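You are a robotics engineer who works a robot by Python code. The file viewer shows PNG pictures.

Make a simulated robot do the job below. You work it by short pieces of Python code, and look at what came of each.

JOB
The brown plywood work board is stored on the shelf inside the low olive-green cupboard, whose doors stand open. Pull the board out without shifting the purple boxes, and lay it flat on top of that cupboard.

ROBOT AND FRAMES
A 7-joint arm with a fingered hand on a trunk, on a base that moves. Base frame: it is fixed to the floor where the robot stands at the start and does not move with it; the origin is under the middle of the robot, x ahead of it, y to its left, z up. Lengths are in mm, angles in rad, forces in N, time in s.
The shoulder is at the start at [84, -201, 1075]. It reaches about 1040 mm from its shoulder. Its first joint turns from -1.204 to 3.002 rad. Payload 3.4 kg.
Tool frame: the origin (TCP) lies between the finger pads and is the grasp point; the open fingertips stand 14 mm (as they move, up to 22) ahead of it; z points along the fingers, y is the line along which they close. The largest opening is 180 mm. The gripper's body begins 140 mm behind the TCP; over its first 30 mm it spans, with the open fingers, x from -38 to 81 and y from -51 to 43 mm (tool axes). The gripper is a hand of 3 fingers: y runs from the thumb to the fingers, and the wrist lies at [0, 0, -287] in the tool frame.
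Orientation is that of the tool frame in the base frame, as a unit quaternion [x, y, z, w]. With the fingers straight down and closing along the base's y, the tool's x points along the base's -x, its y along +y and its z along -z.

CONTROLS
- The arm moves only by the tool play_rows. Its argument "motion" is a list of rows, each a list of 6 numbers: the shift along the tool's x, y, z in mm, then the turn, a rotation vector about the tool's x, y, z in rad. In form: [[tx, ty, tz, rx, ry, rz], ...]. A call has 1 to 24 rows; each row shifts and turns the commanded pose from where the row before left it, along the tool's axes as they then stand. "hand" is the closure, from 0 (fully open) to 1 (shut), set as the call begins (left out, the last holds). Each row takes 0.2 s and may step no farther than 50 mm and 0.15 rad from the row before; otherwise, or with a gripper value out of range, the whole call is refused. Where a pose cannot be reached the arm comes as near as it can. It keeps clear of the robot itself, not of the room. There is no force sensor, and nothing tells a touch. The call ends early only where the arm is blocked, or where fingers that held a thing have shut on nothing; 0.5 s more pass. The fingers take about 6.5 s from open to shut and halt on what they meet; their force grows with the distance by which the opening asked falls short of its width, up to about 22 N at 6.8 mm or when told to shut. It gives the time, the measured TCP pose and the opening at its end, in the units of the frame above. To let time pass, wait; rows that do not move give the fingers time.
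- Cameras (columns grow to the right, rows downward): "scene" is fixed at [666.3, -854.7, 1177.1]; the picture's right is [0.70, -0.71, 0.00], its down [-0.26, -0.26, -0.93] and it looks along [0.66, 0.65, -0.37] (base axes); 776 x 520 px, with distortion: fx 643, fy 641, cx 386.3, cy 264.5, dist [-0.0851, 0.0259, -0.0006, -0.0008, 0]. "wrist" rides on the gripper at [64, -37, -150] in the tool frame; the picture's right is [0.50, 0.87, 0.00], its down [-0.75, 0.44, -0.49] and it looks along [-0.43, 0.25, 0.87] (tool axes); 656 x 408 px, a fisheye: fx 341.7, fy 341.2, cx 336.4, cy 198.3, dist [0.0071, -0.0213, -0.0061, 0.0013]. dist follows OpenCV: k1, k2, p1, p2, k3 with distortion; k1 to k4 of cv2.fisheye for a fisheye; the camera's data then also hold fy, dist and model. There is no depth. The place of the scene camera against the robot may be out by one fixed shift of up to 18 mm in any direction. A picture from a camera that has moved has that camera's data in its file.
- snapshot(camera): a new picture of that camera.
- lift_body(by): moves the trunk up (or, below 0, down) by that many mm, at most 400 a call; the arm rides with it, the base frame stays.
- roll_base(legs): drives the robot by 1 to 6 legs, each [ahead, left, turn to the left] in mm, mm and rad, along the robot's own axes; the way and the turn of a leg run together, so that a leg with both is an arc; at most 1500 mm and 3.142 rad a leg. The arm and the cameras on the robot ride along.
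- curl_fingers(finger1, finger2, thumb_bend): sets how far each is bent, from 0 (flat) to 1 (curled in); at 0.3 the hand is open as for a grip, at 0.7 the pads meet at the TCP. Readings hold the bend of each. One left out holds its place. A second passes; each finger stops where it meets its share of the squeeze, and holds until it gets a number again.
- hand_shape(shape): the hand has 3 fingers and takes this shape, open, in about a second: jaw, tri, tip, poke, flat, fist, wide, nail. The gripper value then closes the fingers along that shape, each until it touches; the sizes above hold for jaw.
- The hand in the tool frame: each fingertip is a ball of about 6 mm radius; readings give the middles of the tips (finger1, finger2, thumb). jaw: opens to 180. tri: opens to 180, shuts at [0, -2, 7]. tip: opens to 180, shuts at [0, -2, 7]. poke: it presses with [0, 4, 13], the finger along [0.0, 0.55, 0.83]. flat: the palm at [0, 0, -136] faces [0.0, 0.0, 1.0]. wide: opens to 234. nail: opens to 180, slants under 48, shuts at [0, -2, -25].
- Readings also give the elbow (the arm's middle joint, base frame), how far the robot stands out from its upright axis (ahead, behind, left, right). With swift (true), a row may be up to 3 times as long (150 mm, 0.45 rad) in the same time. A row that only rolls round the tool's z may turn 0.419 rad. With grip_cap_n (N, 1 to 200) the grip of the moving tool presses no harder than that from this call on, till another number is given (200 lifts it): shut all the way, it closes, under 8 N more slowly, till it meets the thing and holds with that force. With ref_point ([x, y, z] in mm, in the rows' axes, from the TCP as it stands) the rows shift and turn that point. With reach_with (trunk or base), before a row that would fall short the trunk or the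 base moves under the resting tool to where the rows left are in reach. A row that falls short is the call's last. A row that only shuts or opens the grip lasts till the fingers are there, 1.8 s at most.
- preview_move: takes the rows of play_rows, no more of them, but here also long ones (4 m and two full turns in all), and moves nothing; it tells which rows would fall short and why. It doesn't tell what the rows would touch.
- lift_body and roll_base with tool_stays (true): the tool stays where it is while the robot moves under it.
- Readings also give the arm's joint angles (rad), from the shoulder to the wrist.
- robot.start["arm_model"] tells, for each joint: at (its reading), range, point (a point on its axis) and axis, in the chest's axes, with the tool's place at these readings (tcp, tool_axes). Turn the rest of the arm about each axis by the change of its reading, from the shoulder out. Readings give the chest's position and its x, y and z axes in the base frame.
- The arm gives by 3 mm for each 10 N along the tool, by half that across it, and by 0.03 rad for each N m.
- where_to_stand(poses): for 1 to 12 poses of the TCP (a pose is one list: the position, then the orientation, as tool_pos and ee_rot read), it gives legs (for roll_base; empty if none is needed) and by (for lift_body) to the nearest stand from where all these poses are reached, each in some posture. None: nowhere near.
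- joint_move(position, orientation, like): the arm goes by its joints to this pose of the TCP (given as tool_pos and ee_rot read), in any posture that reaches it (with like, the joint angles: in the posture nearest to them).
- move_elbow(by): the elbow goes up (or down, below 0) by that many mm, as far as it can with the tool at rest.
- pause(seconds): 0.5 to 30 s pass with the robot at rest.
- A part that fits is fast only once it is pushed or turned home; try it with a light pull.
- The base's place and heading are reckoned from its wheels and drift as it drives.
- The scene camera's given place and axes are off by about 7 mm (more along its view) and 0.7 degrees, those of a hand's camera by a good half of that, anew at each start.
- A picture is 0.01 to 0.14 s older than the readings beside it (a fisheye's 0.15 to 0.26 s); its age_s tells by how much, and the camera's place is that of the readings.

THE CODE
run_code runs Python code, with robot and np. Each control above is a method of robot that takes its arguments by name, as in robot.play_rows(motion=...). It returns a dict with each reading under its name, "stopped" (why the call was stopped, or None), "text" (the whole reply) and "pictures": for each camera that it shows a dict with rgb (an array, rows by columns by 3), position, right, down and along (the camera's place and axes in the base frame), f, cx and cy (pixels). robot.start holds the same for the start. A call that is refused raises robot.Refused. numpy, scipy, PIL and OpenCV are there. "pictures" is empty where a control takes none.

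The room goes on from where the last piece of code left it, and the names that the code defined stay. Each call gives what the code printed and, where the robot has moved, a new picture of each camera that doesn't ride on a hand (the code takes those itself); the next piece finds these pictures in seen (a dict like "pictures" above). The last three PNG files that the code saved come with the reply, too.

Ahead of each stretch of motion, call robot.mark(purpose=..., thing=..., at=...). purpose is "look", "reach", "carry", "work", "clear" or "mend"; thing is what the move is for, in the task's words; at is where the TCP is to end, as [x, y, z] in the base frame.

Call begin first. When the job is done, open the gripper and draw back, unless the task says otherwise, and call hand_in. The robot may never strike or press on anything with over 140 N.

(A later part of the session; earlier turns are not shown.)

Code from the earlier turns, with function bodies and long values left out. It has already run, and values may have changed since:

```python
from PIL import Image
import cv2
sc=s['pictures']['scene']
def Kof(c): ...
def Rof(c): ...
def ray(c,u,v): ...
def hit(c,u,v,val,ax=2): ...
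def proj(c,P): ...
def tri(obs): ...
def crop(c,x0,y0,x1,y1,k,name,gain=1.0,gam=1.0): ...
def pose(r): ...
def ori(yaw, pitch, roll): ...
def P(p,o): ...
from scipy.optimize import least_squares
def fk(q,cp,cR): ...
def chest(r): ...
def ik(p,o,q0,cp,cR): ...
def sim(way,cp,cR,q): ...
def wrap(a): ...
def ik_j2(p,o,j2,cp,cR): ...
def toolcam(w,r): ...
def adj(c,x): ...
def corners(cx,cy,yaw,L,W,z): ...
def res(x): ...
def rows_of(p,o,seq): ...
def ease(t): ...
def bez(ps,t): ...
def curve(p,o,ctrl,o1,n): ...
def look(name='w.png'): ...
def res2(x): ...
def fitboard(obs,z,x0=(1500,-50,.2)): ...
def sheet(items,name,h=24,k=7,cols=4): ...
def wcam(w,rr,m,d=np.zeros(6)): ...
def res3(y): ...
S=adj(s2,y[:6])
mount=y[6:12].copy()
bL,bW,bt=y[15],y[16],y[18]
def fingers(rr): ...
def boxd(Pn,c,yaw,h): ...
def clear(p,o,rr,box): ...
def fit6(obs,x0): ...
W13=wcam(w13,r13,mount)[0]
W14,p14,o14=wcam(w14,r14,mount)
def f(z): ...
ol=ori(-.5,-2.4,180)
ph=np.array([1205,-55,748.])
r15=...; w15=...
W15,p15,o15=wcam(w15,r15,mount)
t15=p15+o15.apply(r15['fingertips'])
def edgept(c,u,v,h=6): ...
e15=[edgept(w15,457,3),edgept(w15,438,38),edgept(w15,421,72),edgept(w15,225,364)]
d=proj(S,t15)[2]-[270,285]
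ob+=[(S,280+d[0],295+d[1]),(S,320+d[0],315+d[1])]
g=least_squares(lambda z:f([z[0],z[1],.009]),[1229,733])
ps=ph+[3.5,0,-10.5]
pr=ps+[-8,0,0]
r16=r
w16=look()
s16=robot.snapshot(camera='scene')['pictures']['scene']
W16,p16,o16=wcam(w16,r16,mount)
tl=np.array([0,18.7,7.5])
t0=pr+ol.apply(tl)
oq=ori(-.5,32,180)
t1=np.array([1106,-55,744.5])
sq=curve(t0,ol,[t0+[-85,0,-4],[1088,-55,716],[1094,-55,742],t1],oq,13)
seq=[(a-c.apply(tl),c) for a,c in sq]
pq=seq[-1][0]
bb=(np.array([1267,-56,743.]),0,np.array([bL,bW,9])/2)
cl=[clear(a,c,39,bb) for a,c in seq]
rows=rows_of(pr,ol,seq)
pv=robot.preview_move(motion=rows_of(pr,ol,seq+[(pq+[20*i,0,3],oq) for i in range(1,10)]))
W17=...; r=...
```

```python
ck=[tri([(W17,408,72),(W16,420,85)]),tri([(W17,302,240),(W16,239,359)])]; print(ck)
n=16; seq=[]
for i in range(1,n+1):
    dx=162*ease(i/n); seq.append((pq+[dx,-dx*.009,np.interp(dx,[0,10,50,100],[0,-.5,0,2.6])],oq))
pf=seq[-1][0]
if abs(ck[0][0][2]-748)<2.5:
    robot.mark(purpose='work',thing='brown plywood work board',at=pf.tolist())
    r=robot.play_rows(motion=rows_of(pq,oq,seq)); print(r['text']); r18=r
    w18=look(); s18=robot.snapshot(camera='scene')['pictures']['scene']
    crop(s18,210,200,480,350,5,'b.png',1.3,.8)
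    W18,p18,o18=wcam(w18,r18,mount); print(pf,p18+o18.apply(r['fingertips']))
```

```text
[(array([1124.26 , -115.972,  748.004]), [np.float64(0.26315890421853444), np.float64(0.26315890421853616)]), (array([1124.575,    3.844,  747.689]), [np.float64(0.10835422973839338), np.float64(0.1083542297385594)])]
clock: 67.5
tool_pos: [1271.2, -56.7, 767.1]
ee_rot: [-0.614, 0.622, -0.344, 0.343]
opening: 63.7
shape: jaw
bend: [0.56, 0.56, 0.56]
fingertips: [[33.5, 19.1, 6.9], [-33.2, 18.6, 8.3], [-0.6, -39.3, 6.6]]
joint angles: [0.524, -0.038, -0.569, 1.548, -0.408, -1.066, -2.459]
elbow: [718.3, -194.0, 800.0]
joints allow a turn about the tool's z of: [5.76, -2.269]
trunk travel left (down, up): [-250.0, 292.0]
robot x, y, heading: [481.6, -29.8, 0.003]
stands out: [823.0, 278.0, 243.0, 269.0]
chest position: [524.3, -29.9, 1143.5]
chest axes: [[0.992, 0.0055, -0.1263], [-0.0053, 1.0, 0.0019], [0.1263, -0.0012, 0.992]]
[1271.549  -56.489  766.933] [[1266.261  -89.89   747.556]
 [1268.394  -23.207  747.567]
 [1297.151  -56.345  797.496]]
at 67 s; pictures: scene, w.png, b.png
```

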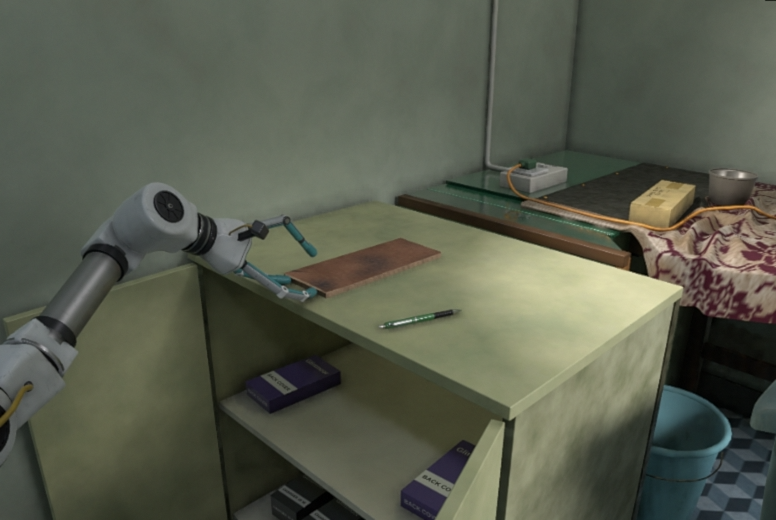

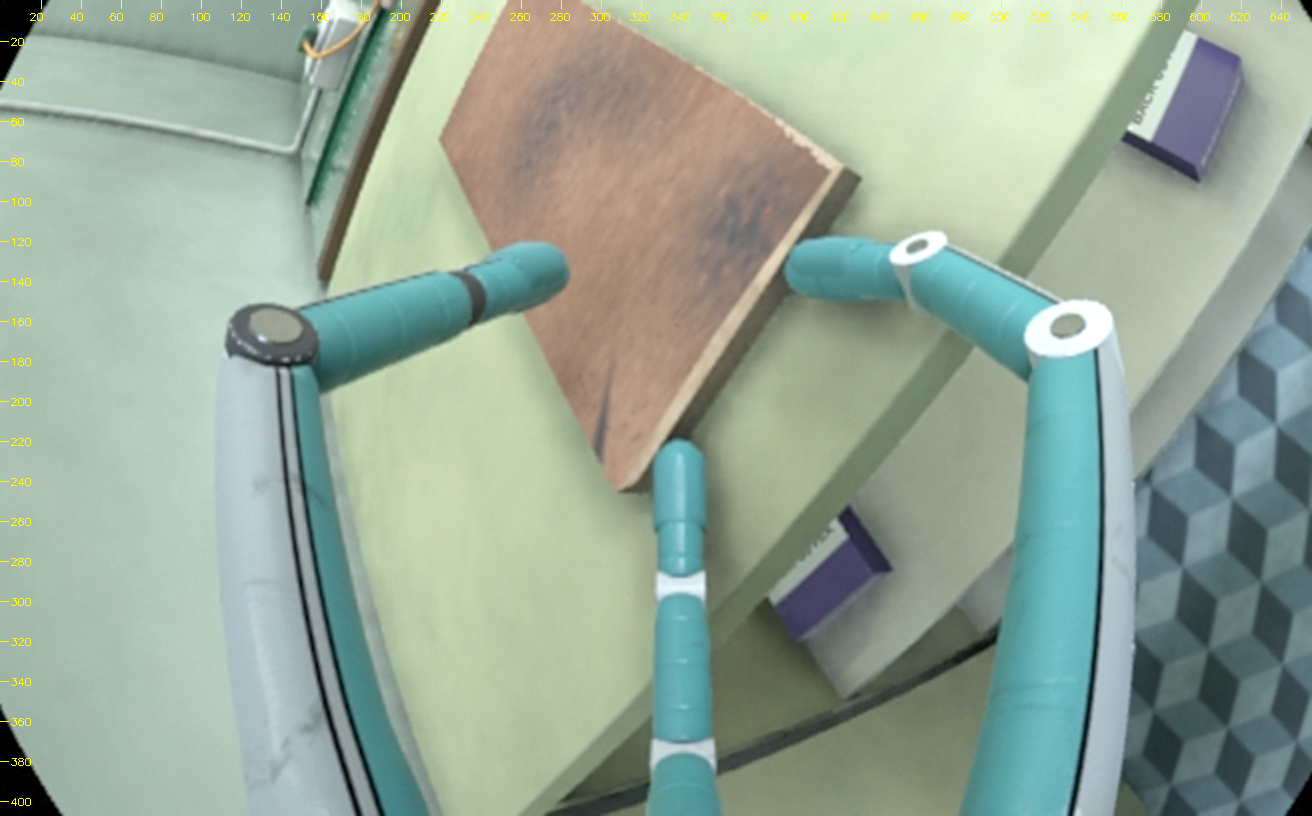

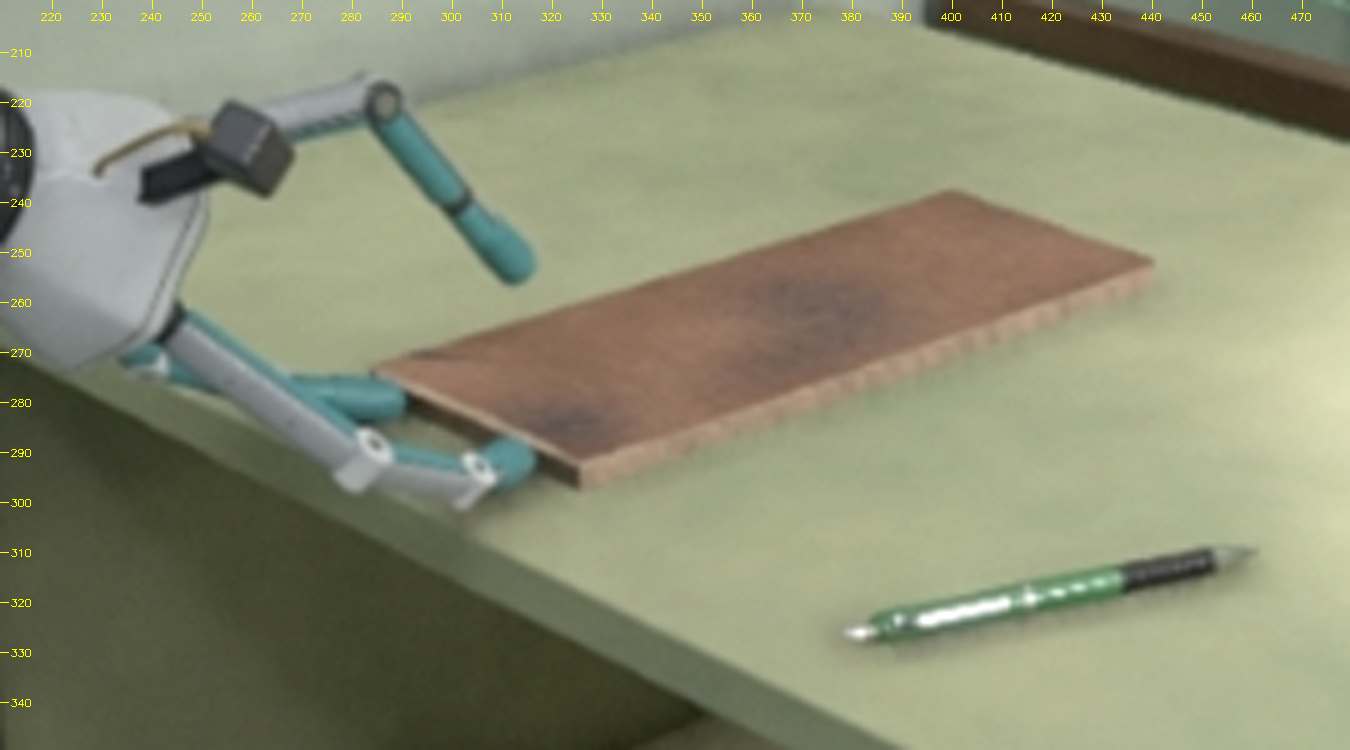

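```python
pz=pf+[-160,-25,75]; oz=ori(0,20,180)
rows=rows_of(pf,oq,curve(pf,oq,[pf+[-65,0,70],pz],oz,11))
pv=robot.preview_move(motion=rows); print(pv['text'])
if pv['text'].startswith('every row'):
    robot.mark(purpose='clear',thing='brown plywood work board',at=pz.tolist())
    r=robot.play_rows(motion=rows,hand=0.0); print(r['text'])
sf=robot.snapshot(camera='scene')['pictures']['scene']
for n,(x0,y0,x1,y1) in dict(left_box=(244,354,343,410),right_box=(405,455,450,510),pen=(375,305,465,333),left_door=(2,310,40,335),right_door=(470,415,510,470)).items():
    m=cv2.matchTemplate(sf['rgb'][max(0,y0-2):y1+2,max(0,x0-2):x1+2],sc['rgb'][y0:y1,x0:x1],cv2.TM_CCOEFF_NORMED); print(n,np.array(np.unravel_index(m.argmax(),m.shape))-2,m.max())
print([hit(S,u+d[0],v+d[1],747) for u,v in ((283,273),(326,292),(441.5,251.5),(400,237))])
Image.fromarray(np.hstack([sc['rgb'],sf['rgb']])).save('cmp.png')
```

```text
every row is in reach
fingertips at the last pose, as now bent (base frame): [[1111.0, -117.0, 822.0], [1112.0, -50.0, 822.0], [1131.0, -83.0, 876.0]]
clock: 70.1
tool_pos: [1111.6, -82.4, 842.8]
ee_rot: [-0.579, 0.58, -0.405, 0.405]
opening: 179.4
shape: jaw
bend: [0.3, 0.3, 0.3]
fingertips: [[83.0, 48.5, 7.1], [-83.5, 48.3, 7.0], [0.0, -97.2, 7.2]]
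joint angles: [0.148, 0.079, -0.661, 2.11, -0.672, -1.1, -2.449]
elbow: [575.1, -238.2, 758.4]
joints allow a turn about the tool's z of: [0.698, -2.269]
trunk travel left (down, up): [-250.0, 292.0]
robot x, y, heading: [481.6, -29.8, 0.003]
stands out: [675.0, 278.0, 243.0, 293.0]
chest position: [522.9, -29.7, 1145.5]
chest axes: [[0.9921, 0.0056, -0.1253], [-0.0053, 1.0, 0.0023], [0.1253, -0.0016, 0.9921]]
left_box [0 0] 0.9527595
right_box [0 0] 0.99817455
pen [0 0] 0.9977892
left_door [0 0] 0.9726372
right_door [0 0] 0.99918145
[array([1276.354,   -2.263,  747.   ]), array([1276.145, -116.988,  747.   ]), array([1560.669, -124.026,  747.   ]), array([1566.335,   -9.932,  747.   ])]
at 70 s; pictures: scene, cmp.png
```

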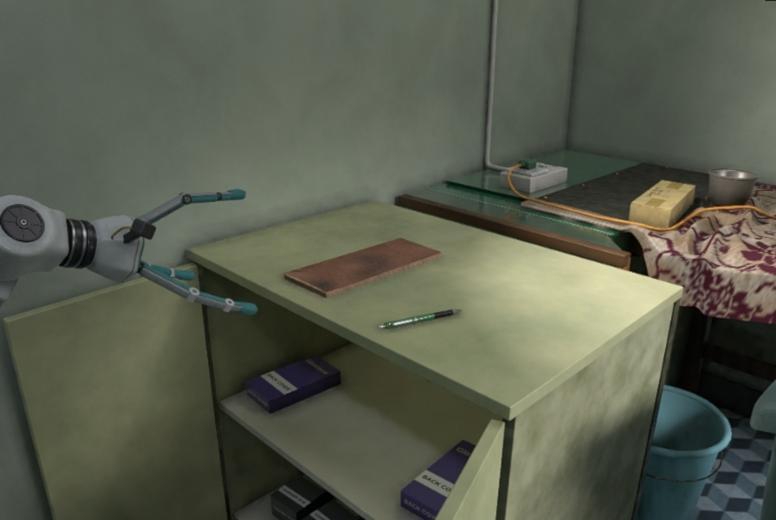

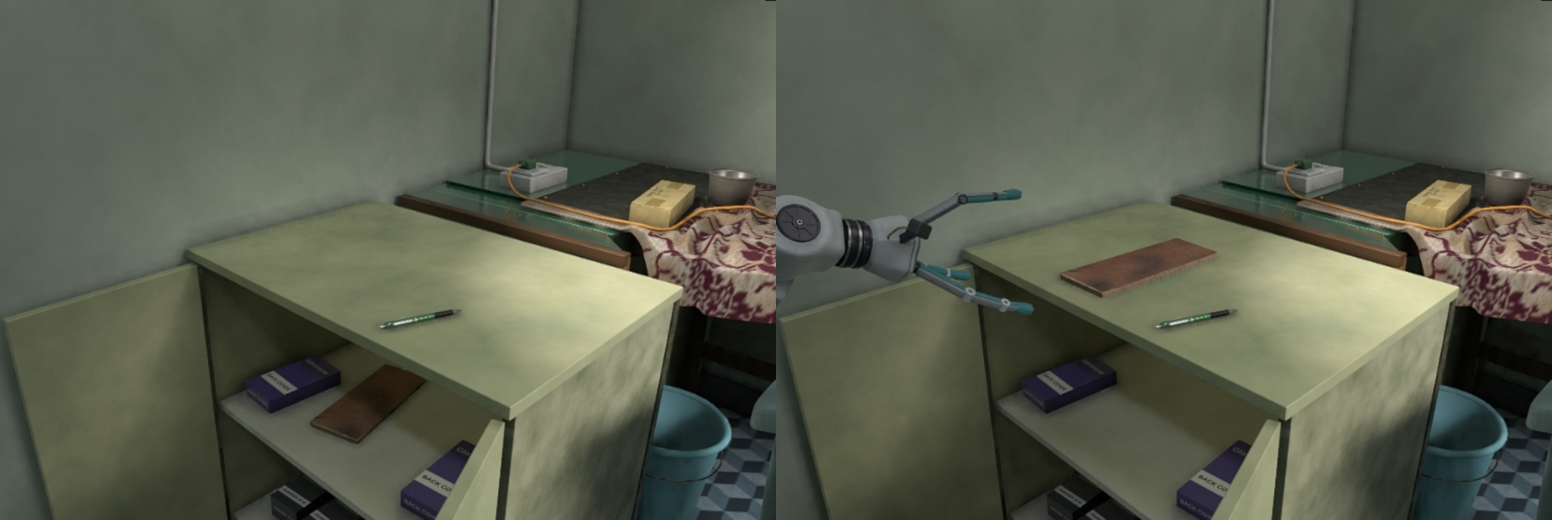

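Request:
hand_in()

```text
Handed in.
```

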